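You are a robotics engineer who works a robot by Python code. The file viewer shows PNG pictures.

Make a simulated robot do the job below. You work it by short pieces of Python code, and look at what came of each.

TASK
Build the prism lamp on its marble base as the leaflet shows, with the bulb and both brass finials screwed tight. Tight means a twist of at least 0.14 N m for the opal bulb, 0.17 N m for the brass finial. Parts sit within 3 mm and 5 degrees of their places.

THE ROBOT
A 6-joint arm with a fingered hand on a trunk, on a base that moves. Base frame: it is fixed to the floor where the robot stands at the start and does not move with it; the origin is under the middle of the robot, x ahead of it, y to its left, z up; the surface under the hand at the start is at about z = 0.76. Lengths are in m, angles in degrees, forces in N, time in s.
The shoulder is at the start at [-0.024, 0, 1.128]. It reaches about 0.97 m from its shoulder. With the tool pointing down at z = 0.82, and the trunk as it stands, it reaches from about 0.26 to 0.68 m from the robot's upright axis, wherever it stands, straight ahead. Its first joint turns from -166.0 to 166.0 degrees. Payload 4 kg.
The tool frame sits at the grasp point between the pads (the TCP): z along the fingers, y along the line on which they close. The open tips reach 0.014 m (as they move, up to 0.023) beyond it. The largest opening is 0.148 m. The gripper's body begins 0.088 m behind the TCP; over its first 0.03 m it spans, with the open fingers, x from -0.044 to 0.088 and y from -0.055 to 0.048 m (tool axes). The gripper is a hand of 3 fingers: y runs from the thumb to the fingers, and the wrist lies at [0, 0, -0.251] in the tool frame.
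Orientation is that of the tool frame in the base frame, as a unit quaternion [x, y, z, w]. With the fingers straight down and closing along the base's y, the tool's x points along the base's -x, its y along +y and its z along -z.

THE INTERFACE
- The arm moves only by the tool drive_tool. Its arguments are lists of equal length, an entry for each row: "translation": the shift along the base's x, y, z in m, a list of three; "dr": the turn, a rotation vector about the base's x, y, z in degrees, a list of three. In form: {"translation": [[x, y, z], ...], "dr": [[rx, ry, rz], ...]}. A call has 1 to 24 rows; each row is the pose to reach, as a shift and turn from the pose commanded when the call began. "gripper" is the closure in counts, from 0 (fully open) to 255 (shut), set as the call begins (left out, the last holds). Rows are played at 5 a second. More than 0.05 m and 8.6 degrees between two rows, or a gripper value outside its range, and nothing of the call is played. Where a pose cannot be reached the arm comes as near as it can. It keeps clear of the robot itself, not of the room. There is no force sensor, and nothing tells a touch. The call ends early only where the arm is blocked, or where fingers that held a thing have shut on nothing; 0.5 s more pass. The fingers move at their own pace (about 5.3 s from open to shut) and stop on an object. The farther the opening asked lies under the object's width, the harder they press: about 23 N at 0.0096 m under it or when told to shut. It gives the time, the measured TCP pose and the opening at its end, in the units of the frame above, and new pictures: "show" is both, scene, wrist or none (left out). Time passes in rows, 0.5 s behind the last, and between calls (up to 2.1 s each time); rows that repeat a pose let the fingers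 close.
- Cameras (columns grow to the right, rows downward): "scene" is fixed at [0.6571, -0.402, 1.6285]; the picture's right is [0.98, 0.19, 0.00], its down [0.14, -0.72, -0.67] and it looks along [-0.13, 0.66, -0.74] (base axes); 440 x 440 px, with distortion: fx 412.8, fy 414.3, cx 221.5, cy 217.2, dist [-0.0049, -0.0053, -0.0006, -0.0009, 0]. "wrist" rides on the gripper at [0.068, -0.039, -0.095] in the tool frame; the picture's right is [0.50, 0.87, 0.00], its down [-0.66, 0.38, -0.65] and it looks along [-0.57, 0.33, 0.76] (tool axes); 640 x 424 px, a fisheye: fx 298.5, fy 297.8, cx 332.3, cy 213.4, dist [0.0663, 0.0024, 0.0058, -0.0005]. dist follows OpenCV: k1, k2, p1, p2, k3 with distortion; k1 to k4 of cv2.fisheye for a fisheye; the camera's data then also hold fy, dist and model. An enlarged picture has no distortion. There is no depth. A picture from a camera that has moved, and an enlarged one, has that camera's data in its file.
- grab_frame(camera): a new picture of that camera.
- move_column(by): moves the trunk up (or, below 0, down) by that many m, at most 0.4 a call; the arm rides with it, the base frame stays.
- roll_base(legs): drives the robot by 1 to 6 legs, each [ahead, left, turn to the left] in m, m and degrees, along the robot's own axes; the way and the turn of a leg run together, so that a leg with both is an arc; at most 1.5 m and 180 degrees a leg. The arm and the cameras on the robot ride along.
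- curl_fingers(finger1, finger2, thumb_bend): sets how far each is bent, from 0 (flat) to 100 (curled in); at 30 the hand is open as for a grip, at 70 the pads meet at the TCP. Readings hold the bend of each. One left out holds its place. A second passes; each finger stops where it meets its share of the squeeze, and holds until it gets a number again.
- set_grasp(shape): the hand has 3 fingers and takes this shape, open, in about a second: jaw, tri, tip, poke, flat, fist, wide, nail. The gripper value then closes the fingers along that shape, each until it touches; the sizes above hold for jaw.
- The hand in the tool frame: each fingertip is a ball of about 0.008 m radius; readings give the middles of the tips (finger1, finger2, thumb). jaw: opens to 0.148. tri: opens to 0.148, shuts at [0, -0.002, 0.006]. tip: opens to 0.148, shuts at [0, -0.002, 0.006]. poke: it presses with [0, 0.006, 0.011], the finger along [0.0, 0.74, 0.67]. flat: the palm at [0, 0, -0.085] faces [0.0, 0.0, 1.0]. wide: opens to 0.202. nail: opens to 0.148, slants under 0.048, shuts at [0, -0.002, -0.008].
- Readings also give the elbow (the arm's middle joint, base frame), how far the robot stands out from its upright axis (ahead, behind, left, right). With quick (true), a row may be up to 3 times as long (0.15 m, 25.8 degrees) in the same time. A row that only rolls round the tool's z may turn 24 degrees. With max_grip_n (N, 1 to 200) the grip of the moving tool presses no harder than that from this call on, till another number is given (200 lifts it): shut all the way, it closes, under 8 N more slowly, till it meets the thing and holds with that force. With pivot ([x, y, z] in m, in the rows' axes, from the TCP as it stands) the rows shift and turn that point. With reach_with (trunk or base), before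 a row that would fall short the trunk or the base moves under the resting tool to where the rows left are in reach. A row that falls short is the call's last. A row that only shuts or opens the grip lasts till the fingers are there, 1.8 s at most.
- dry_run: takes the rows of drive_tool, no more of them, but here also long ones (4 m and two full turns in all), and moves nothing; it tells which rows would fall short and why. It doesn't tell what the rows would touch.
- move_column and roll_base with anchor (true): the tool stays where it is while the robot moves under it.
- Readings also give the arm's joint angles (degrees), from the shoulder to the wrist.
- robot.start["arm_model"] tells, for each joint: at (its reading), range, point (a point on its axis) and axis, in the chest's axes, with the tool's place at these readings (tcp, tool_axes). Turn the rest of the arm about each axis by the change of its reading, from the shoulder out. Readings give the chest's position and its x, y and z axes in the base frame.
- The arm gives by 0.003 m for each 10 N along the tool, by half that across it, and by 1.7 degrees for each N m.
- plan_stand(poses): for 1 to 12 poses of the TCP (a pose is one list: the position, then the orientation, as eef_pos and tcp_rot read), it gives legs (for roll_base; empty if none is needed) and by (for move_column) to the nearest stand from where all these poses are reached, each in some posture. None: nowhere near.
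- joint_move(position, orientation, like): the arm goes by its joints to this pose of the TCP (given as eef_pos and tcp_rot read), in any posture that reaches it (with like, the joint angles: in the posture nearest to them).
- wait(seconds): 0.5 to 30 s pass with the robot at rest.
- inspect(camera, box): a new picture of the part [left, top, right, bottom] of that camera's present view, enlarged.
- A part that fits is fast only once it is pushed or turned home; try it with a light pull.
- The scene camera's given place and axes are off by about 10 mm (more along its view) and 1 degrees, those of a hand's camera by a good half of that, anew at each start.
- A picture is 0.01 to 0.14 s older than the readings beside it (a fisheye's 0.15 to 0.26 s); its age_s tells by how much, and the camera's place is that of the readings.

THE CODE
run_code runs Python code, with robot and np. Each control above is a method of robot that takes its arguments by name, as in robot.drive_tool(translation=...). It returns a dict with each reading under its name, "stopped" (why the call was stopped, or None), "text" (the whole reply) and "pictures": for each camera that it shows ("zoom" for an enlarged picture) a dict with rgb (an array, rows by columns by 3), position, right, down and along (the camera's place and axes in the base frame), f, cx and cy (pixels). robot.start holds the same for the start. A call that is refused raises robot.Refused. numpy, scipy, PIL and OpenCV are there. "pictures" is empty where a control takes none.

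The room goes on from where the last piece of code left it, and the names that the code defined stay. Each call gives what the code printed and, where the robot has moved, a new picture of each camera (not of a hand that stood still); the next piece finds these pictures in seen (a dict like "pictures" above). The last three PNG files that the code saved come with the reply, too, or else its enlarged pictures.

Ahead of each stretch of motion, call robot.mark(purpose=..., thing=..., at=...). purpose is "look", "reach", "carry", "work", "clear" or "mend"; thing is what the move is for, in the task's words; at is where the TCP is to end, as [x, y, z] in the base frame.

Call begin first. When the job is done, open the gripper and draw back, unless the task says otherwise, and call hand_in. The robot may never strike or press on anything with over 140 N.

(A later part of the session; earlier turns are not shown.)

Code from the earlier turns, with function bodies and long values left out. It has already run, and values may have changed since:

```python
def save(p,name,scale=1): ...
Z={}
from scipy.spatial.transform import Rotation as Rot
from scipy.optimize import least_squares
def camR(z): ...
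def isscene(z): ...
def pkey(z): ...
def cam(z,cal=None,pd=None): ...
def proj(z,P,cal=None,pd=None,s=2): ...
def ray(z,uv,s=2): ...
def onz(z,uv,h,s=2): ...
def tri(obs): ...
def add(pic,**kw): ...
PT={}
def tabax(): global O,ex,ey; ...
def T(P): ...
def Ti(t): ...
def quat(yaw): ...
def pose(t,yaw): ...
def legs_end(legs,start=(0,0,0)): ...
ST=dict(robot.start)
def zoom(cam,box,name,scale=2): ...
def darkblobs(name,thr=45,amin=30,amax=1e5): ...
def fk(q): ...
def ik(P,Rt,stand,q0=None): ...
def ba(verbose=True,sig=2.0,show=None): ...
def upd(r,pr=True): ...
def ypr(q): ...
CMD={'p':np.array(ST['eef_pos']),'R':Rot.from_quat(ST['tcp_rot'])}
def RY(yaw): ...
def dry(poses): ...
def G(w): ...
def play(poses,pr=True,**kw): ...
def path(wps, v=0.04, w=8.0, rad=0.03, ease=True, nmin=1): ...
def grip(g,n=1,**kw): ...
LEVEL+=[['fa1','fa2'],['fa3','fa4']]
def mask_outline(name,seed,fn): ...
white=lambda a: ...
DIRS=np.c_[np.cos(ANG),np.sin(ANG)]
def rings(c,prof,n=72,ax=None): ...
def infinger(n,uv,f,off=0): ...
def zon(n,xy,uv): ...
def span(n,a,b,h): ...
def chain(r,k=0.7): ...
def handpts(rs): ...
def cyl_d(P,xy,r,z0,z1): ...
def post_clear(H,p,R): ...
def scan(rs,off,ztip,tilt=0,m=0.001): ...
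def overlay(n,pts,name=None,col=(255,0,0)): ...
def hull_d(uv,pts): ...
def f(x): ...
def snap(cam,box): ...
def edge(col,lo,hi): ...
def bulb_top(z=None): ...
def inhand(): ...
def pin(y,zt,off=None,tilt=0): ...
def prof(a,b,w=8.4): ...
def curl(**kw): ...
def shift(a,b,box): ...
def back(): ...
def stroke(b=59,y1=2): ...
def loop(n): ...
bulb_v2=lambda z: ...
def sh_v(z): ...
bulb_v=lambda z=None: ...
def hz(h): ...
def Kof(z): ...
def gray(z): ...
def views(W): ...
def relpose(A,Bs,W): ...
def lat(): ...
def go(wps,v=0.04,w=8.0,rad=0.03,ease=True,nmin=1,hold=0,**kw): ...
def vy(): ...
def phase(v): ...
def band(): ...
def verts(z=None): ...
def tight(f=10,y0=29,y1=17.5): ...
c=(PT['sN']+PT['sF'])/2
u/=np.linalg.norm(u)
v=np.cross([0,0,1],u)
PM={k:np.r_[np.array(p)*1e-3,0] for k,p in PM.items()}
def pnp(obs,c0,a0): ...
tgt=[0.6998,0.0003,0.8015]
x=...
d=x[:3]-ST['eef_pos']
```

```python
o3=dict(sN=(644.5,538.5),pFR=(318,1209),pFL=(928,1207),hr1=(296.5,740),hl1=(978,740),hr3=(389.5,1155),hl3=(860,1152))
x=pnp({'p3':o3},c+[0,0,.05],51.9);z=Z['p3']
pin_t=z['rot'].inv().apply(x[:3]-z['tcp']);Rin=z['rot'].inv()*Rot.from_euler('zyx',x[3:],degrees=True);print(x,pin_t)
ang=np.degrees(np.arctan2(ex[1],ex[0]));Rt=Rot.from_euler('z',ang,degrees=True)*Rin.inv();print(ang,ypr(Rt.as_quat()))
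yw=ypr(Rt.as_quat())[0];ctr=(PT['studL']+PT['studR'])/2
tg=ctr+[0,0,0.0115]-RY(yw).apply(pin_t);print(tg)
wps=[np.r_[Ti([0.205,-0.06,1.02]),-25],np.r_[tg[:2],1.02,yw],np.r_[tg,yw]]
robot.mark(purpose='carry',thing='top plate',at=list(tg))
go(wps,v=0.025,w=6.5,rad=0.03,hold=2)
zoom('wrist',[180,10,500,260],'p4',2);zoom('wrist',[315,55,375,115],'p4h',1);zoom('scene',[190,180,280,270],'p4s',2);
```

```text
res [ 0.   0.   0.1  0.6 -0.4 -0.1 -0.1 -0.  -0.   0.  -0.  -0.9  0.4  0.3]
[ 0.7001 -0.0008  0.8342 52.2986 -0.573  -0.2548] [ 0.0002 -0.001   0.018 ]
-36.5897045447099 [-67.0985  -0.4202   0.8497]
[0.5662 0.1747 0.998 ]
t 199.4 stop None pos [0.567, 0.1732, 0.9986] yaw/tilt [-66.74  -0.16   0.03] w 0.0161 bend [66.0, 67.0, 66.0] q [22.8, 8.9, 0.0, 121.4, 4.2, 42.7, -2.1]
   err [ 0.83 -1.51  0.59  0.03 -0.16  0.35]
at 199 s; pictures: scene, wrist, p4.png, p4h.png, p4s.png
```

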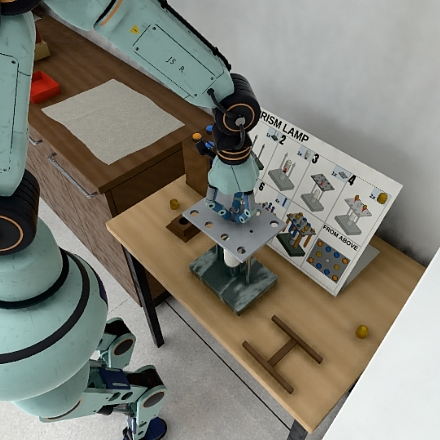

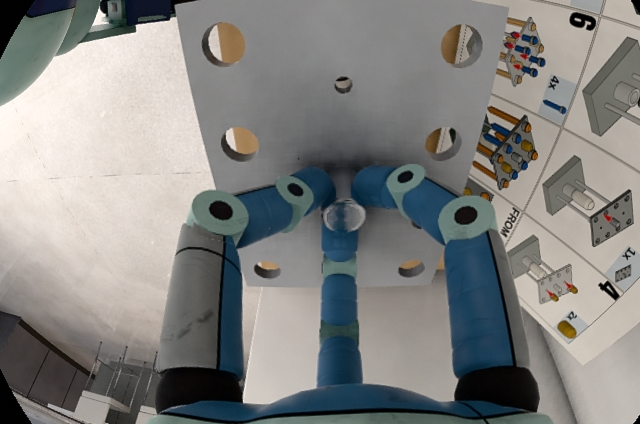

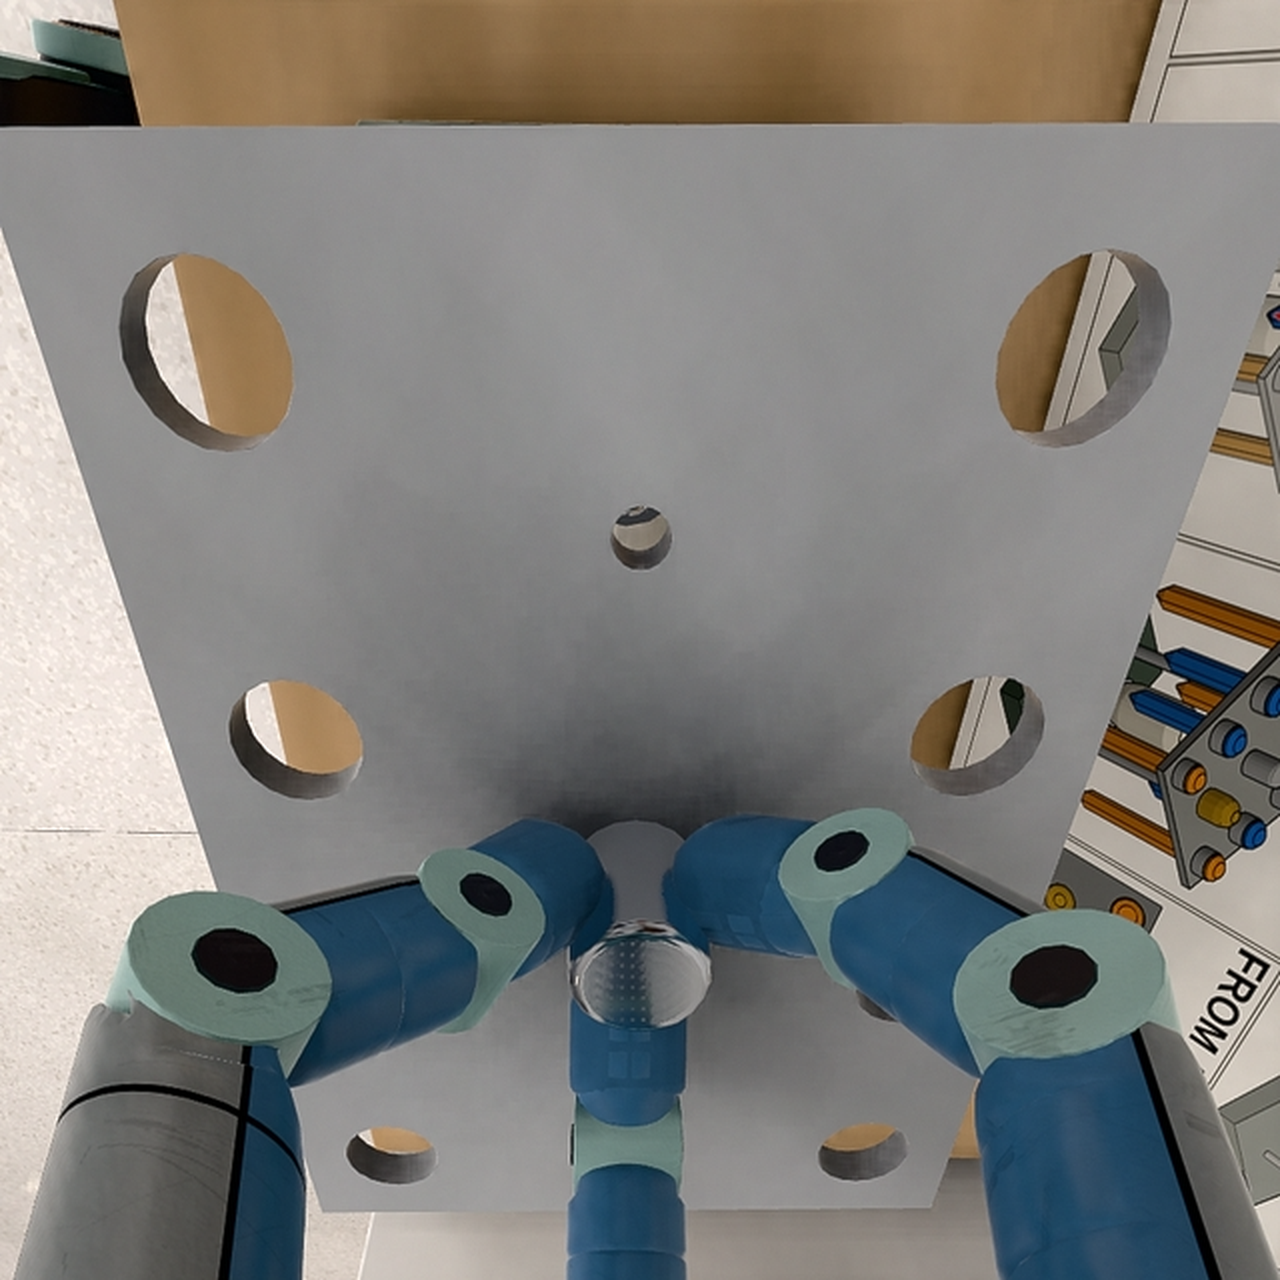

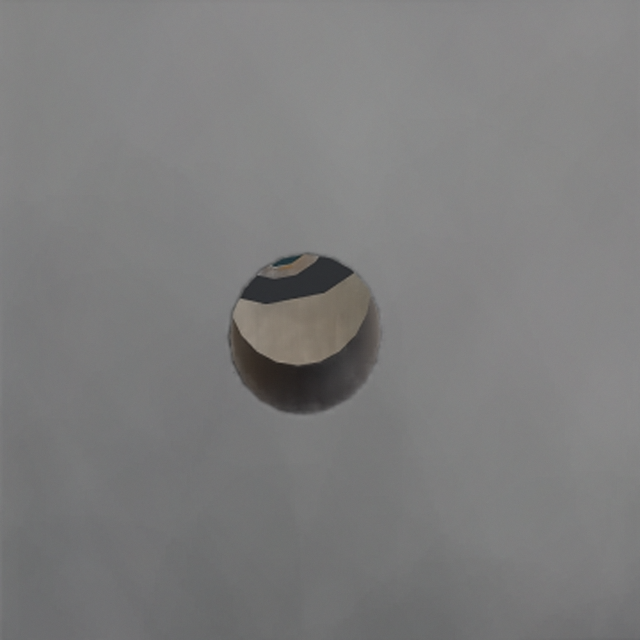

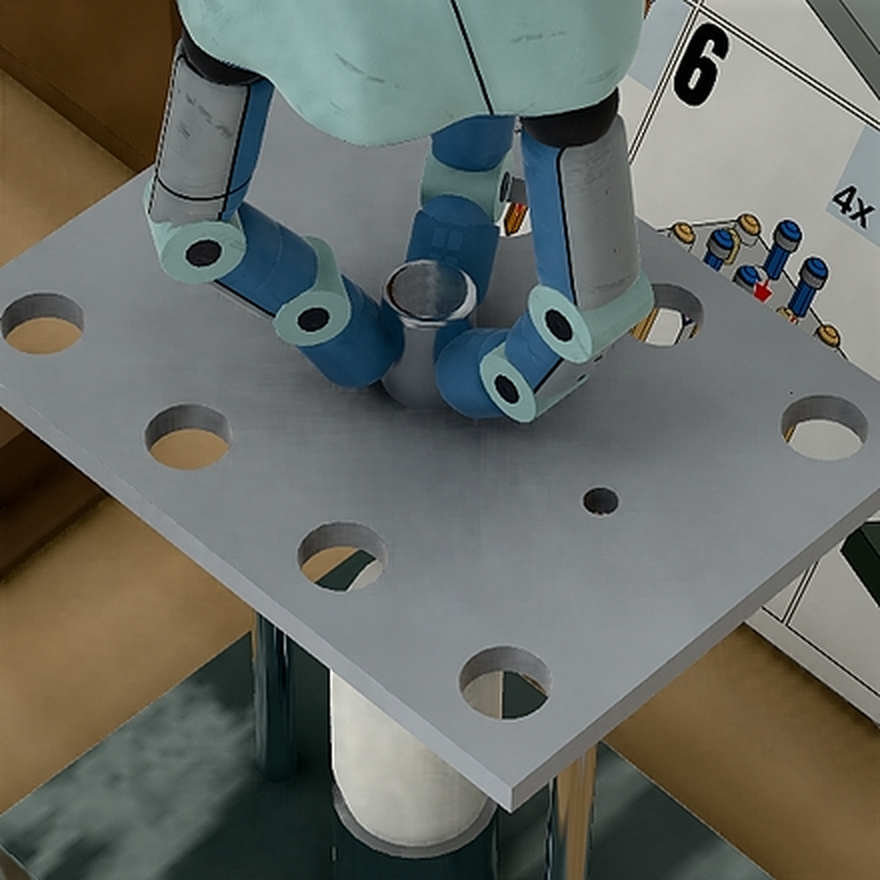

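```python
o4=dict(sN=(641.5,538),pFR=(322,1212),pFL=(931,1207),hr1=(296,741.5),hl1=(977,737),hr3=(392,1156),hl3=(863,1151),hr0=(207,357),hl0=(1082,353))
o4s=dict(sF=(601,501),hr0=(43,324),hr1=(189,437),hr2=(343,556),hr3=(506,682),hl3=(825,428),pFR=(512,789))
def rep(x):
    R=Rot.from_euler('zyx',x[3:],degrees=True);print(x)
    for h,s in (('sN','studL'),('sF','studR')):
        d=x[:3]+R.apply(PM[h]-[0,0,.006])-PT[s];print('  ',h,np.round([d@ex*1e3,d@ey*1e3,d[2]*1e3],2))
xw=pnp({'p4':o4},ctr,ang);rep(xw)
xs=pnp({'p4s':o4s},ctr,ang);rep(xs)
def f(x):
    R=Rot.from_euler('zyx',[x[2],xw[4],xw[5]],degrees=True);return np.concatenate([proj('p4s',np.r_[x[:2],xw[2]]+R.apply(PM[k]))-uv for k,uv in o4s.items()])
s=least_squares(f,[ctr[0],ctr[1],ang]);rep(np.r_[s.x[:2],xw[2],s.x[2],xw[4:]])
zoom('wrist',[315,55,375,115],'p4h',2)
overlay('p4h',np.r_[rings(PT['studL'],[(.0019,0),(.003,-.0012),(.009,-.0185)])])
```

```text
res [-0.   0.1 -0.6 -0.1  0.2 -0.6  0.3  0.3 -0.3  0.3  0.1 -0.2  0.2  0.7  0.1 -0.2 -0.  -0.3]
[  0.5688   0.1743   0.9804 -35.858   -0.0353  -0.8822]
   sN [2.97 1.29 5.46]
   sF [3.08 2.57 6.41]
res [ 0.2  0.3 -0.1 -0.1 -0.  -0.1  0.2  0.2  0.2  0.3 -0.1 -0.3 -0.3 -0.5]
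[  0.5678   0.1739   0.9807 -35.8085  -0.1217  -1.0366]
   sN [2.41 0.29 5.56]
   sF [2.51 1.66 6.79]
[  0.5677   0.1742   0.9804 -35.7644  -0.0353  -0.8822]
   sN [2.16 0.46 5.46]
   sF [2.26 1.9  6.41]
at 199 s; pictures: p4h.png, p4h_o.png
```

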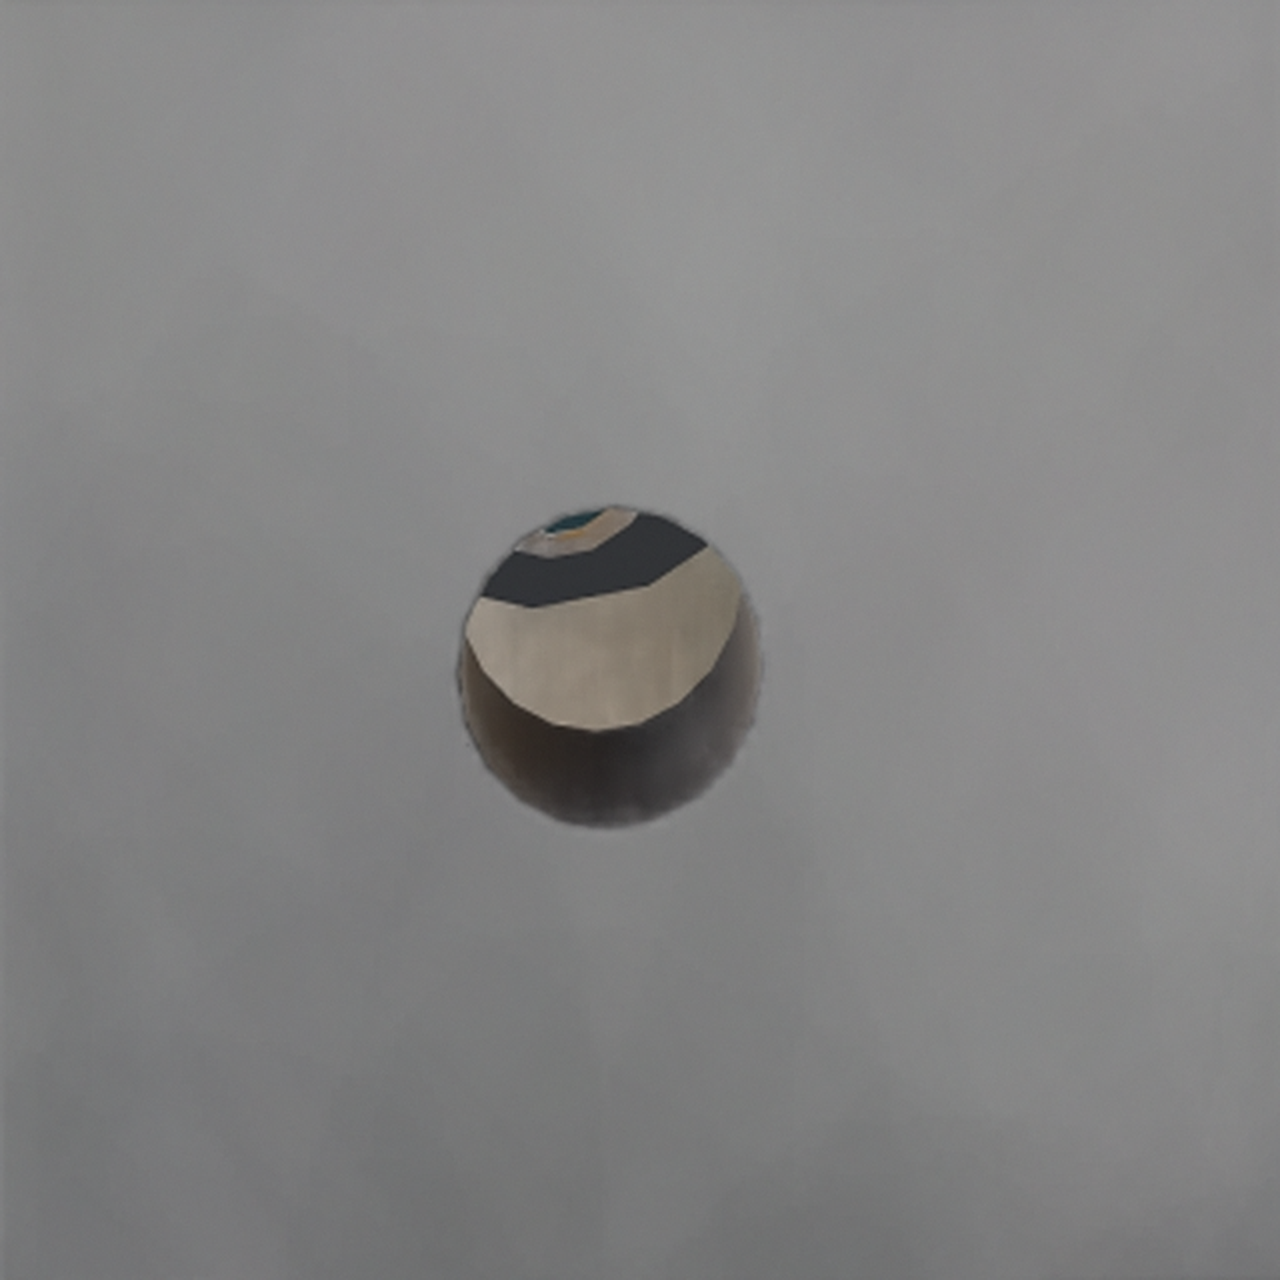

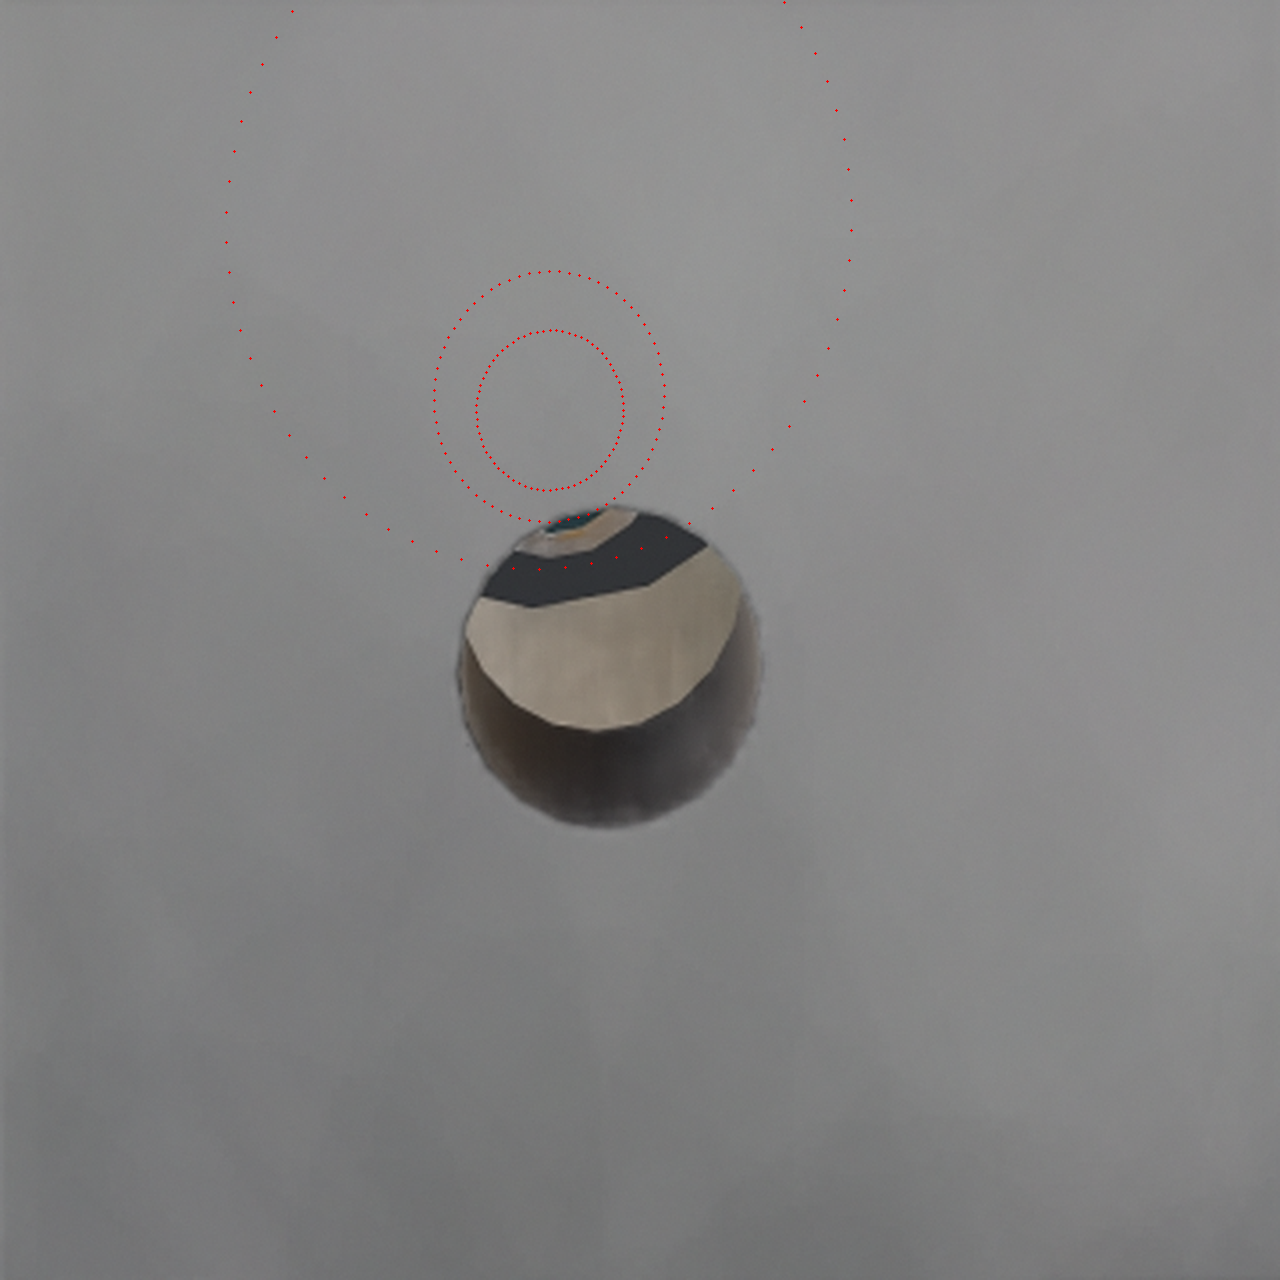

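```python
def nudge(d,rv=(0,0,0),piv=(0,0,0),n=2,hold=1,**kw):
    p0,R0=CMD['p'].copy(),CMD['R'];piv=np.array(piv,float);rows=[]
    for t in np.arange(1,n+1)/n:
        dR=Rot.from_rotvec(np.radians(rv)*t);rows.append((p0+np.array(d)*t+piv-dR.apply(piv),dR*R0))
    r=play(rows+rows[-1:]*hold,**kw);CMD['yaw']+=rv[2];return r
d=-0.0021*ex-0.0015*ey+[0,0,-0.0048]
robot.mark(purpose='carry',thing='top plate',at=list(CMD['p']+d))
nudge(d,(0.95,0.07,-0.75),(0,0,-.024))
zoom('wrist',[315,55,375,115],'p5h',2);zoom('scene',[190,180,280,270],'p5s',2);
```

```text
t 200.3 stop None pos [0.5638, 0.1741, 0.9945] yaw/tilt [-67.83   0.03   0.99] w 0.0161 bend [66.0, 67.0, 66.0] q [23.2, 9.1, 0.0, 122.2, 5.6, 41.6, -2.5]
   err [ 0.18 -0.26  1.29  0.03 -0.04  0.02]
at 200 s; pictures: scene, wrist, p5h.png, p5s.png
```

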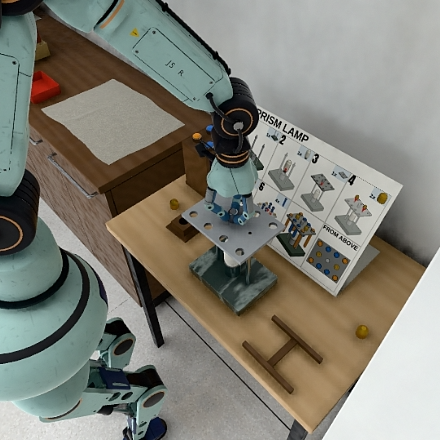

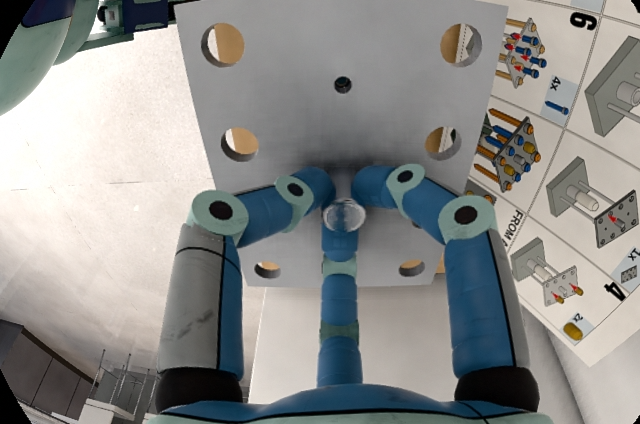

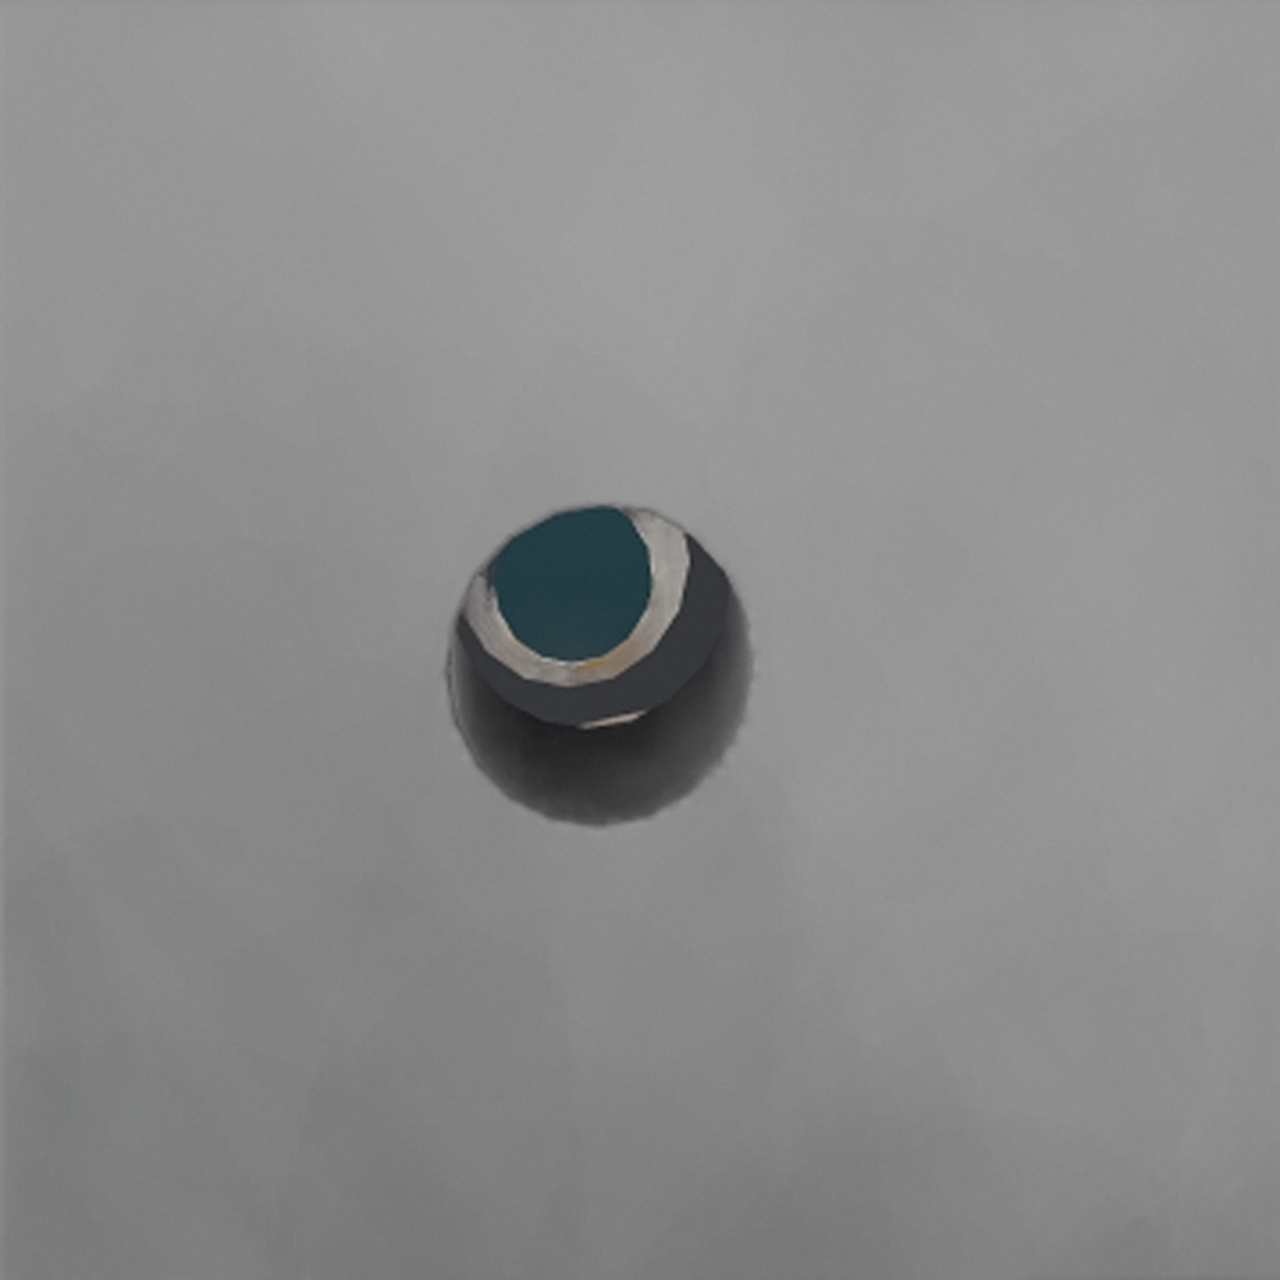

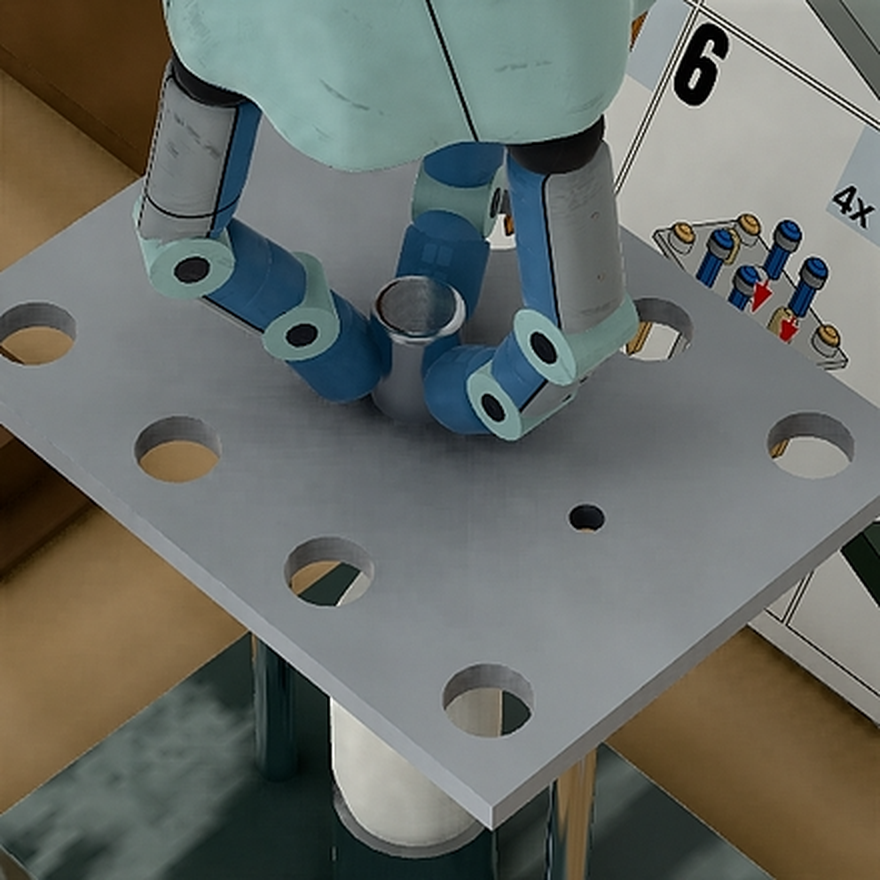

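```python
xs=pnp({'p5s':dict(sF=(587,518),hr1=(177.5,450),hr2=(329.5,571),hr3=(488.5,700),hl3=(811,445.5),pFR=(493,809))},ctr,ang);rep(xs)
R=Rot.from_euler('zyx',xs[3:],degrees=True);e=[(xs[:3]+R.apply(PM[h]-[0,0,.006])-PT[s])[:2] for h,s in (('sN','studL'),('sF','studR'))]
if max(np.linalg.norm(e,axis=1))<0.0013:
    d=0.0003*ex-0.0002*ey+[0,0,-0.008]
    robot.mark(purpose='carry',thing='top plate',at=list(CMD['p']+[0,0,-.02]))
    nudge(d,n=3)
    zoom('wrist',[315,55,375,115],'p5h',1);zoom('scene',[190,180,280,270],'p6s',2);
```

```text
res [-0.2  0.2  0.1 -0.5 -0.4  0.7  0.6  0.7  0.1 -0.2 -0.2 -0.9]
[  0.5654   0.1737   0.9761 -36.4013   0.0598  -0.0244]
   sN [ 0.54 -0.74  1.69]
   sF [ 0.66 -0.41  1.63]
t 201.2 stop None pos [0.5637, 0.1726, 0.9851] yaw/tilt [-67.83   0.03   0.99] w 0.0161 bend [66.0, 67.0, 66.0] q [23.1, 10.0, 0.0, 122.7, 5.7, 40.2, -2.6]
   err [-0.04 -1.42 -0.11  0.03 -0.04  0.02]
at 201 s; pictures: scene, wrist, p5h.png, p6s.png
```

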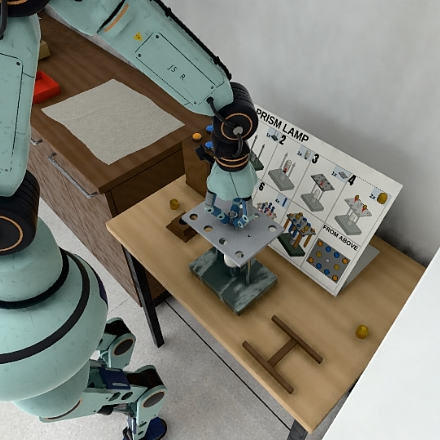

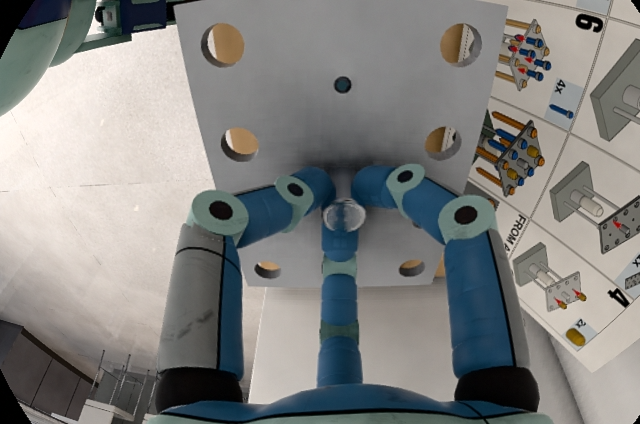

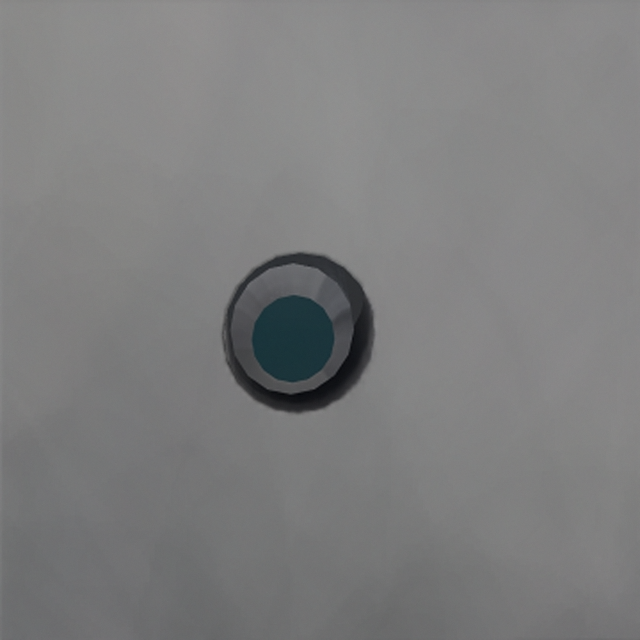

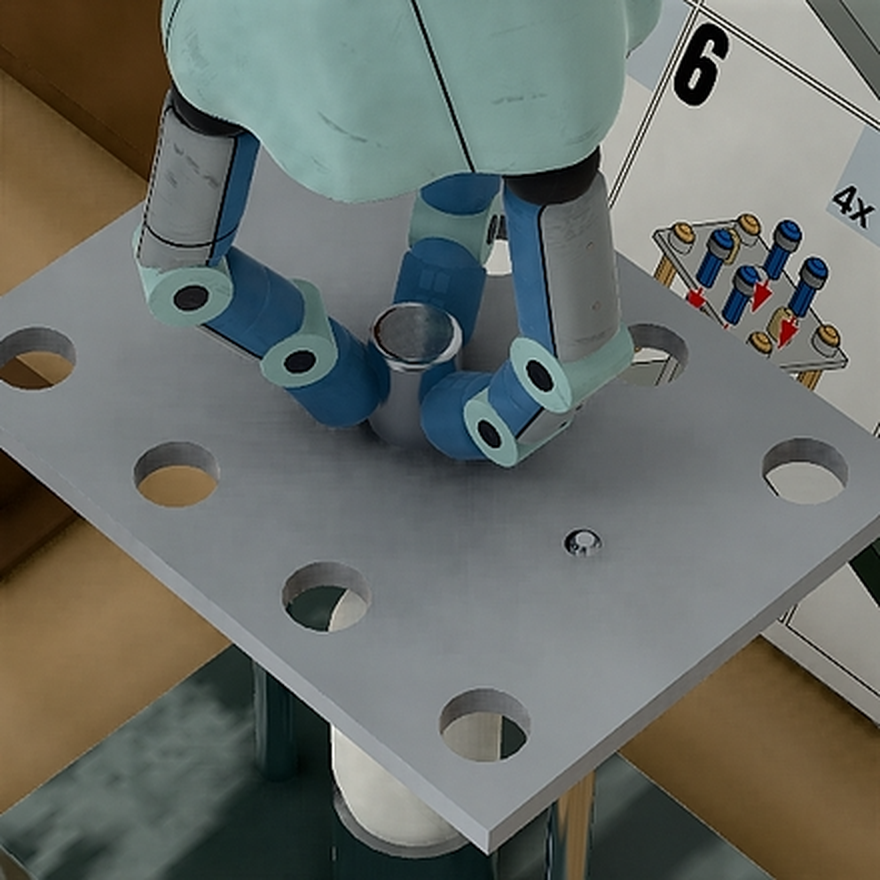

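```python
robot.mark(purpose='carry',thing='top plate',at=list(CMD['p']+[0,0,-.013]))
nudge([0,0,-0.013],n=4,hold=0)
zoom('scene',[190,180,280,270],'p6s',2);
gold=lambda a:(a[...,2]<0.33*a[...,0])&(a[...,0]>45)
outs={n:(mask_outline(n,s,gold)@DIRS.T).max(0)+1 for n,s in [('w0b',(910,600)),('c1c',(830,830)),('fin',(420,450)),('c1a',(660,1140))]}
def f(x):
    pr=[(x[4],x[5]),(x[4],x[6]),(x[7],x[8]),(.0047,x[9])]
    return np.concatenate([(proj(n,rings(np.r_[x[:2] if n in('w0b','c1c') else x[2:4],0 if n in('w0b','c1c') else x[10]],pr))@DIRS.T).max(0)-o for n,o in outs.items()]+[[(x[9]-.7875)*1e4]])
s=least_squares(f,np.r_[PT['finA'][:2],PT['finB'][:2],.0125,.764,.779,.009,.785,.7875,0],loss='soft_l1',x_scale=.001);print(s.x,np.std(s.fun))
overlay('c1c',rings(np.r_[s.x[:2],0],[(s.x[4],s.x[5]),(s.x[4],s.x[6]),(s.x[7],s.x[8]),(.0047,s.x[9])]))
```

```text
t 202.2 stop None pos [0.5651, 0.1743, 0.9765] yaw/tilt [-67.82  -0.1    0.76] w 0.0164 bend [67.0, 67.0, 66.0] q [22.9, 11.2, 0.0, 123.0, 5.9, 38.7, -2.7]
   err [ 1.36  0.28  4.29 -0.19 -0.16  0.02]
[0.3651 0.3854 0.8715 0.0742 0.013  0.7597 0.7744 0.011  0.7811 0.7873 0.0015] 6.812064451897608
at 202 s; pictures: scene, wrist, p6s.png, c1c_o.png
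```

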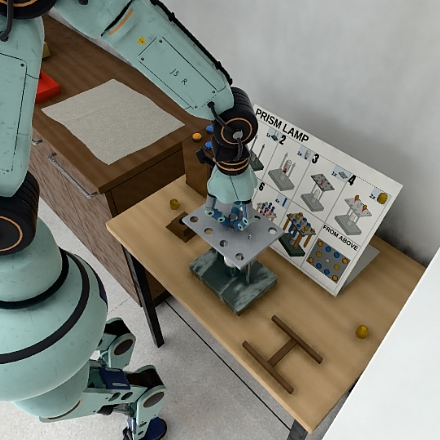

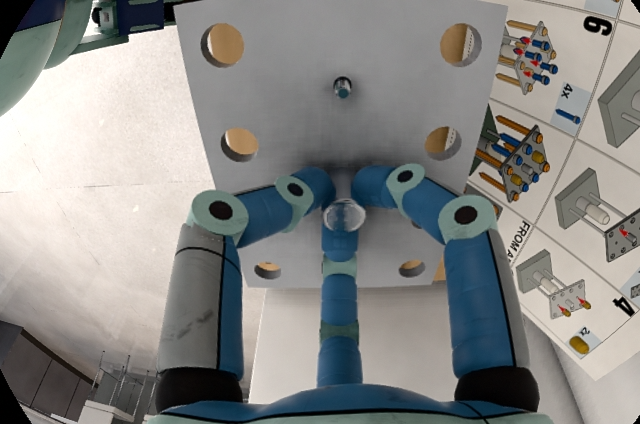

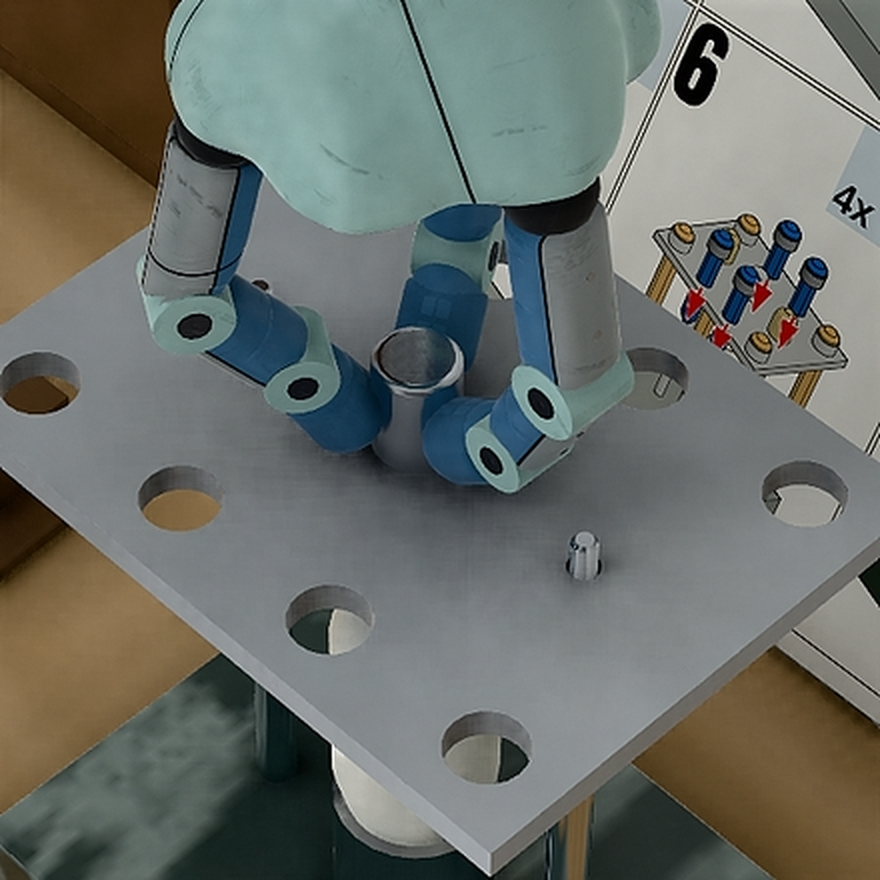

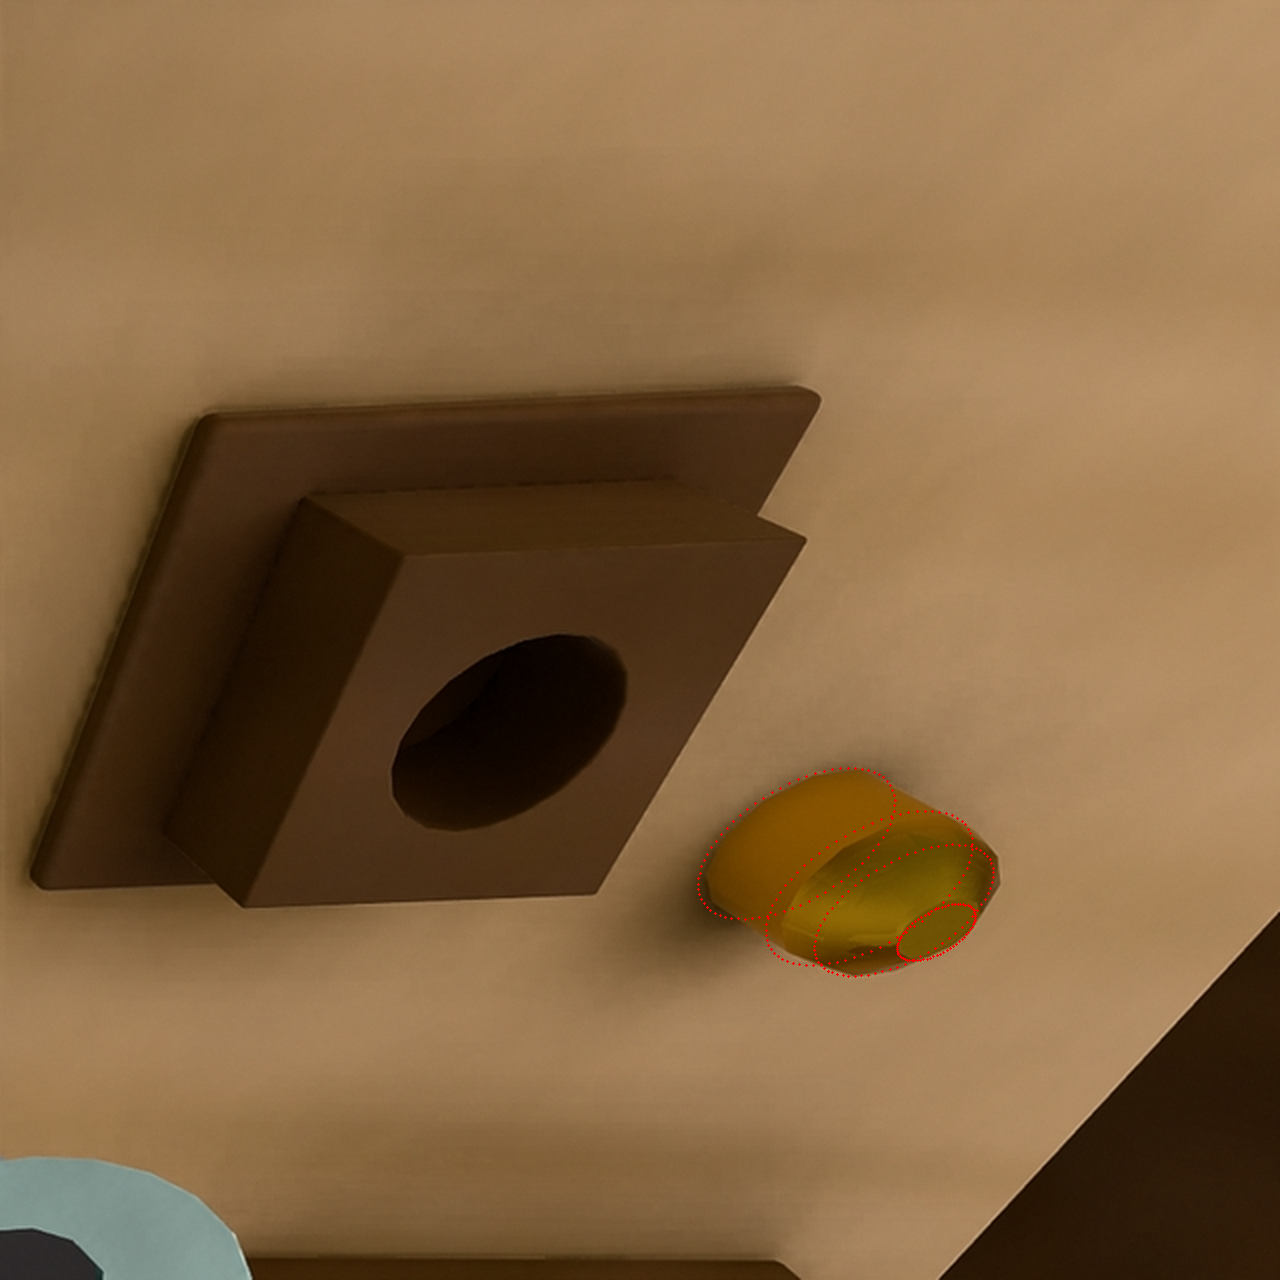

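```python
xs=pnp({'p6s':dict(sF=(584,566),hr0=(39,383),hr1=(181.5,498),hr2=(330.5,620),hr3=(487,748),hl3=(805.5,494),pFR=(492,856))},ctr,ang);rep(xs)
R=Rot.from_euler('zyx',xs[3:],degrees=True);print(zon('p6s',xs[:3]+R.apply(PM['pFR']),(491,875)),zon('p6s',PT['studR'],(584,566)),proj('p6s',PT['studR']))
zoom('wrist',[315,55,375,115],'p5h',2);zoom('scene',[225,215,275,265],'p6z',2);
```

```text
res [ 0.3  0.5  0.3 -0.3 -0.5  0.3 -0.2 -0.   0.9  0.5 -0.2 -0.3 -0.4 -0.6]
[  0.5654   0.174    0.9598 -36.3941   0.0127   0.1047]
   sN [  0.34  -0.43 -14.59]
   sF [  0.46  -0.09 -14.71]
(np.float64(0.9528), np.float64(0.2)) (np.float64(0.9594), np.float64(1.1)) [584.5173 538.6958]
at 202 s; pictures: p5h.png, p6z.png
```

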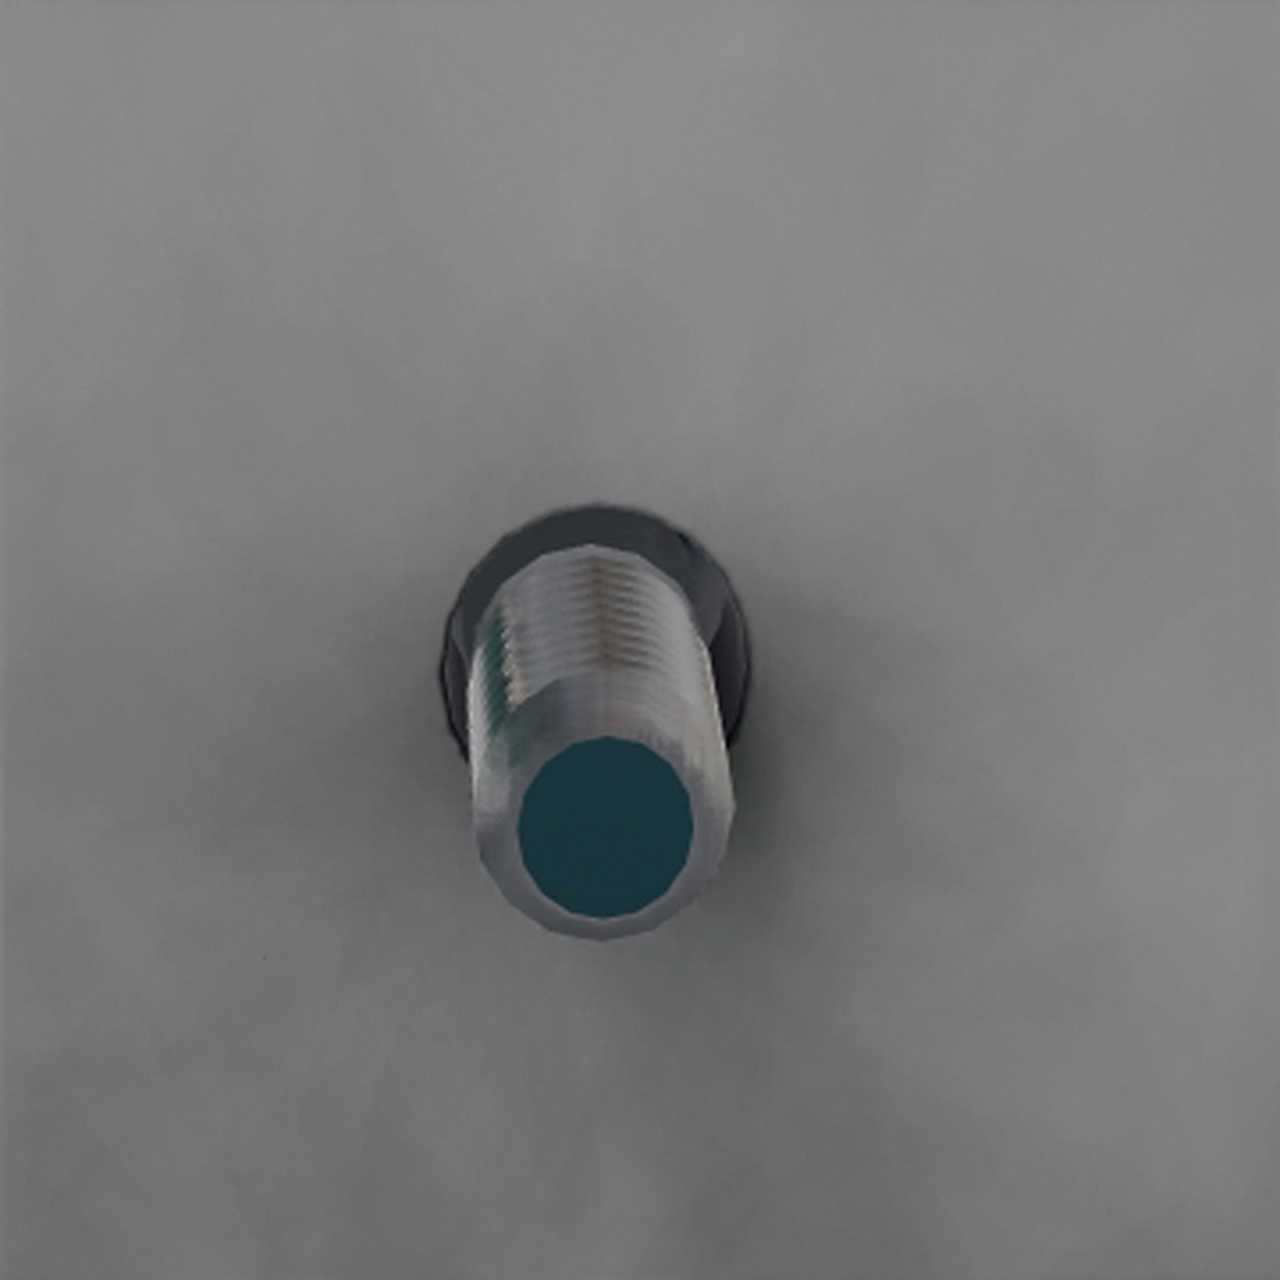

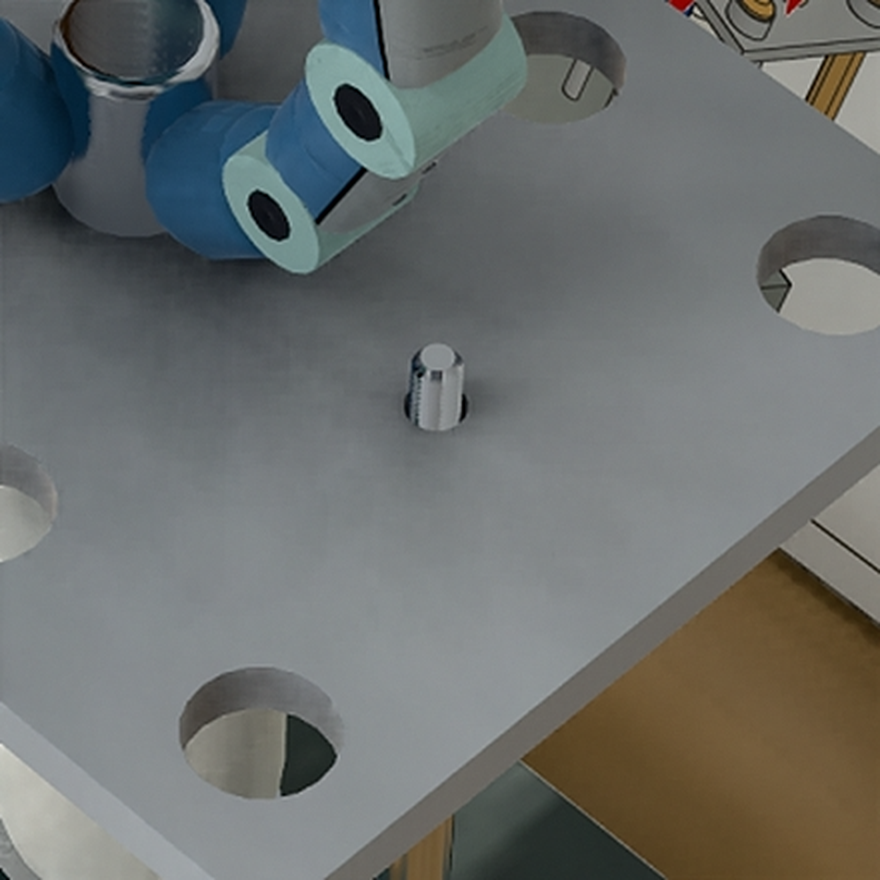

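```python
robot.mark(purpose='work',thing='top plate',at=list(CMD['p']))
nudge([0,0,-0.0003],n=1,hold=0)
zoom('scene',[225,215,275,265],'p6z',2);
```

```text
t 202.5 stop None pos [0.5651, 0.1743, 0.9765] yaw/tilt [-67.82  -0.1    0.76] w 0.0164 bend [67.0, 67.0, 66.0] q [23.0, 11.1, 0.0, 123.0, 5.9, 38.7, -2.7]
   err [ 1.36  0.28  4.59 -0.19 -0.16  0.02]
at 203 s; pictures: scene, wrist, p6z.png
```

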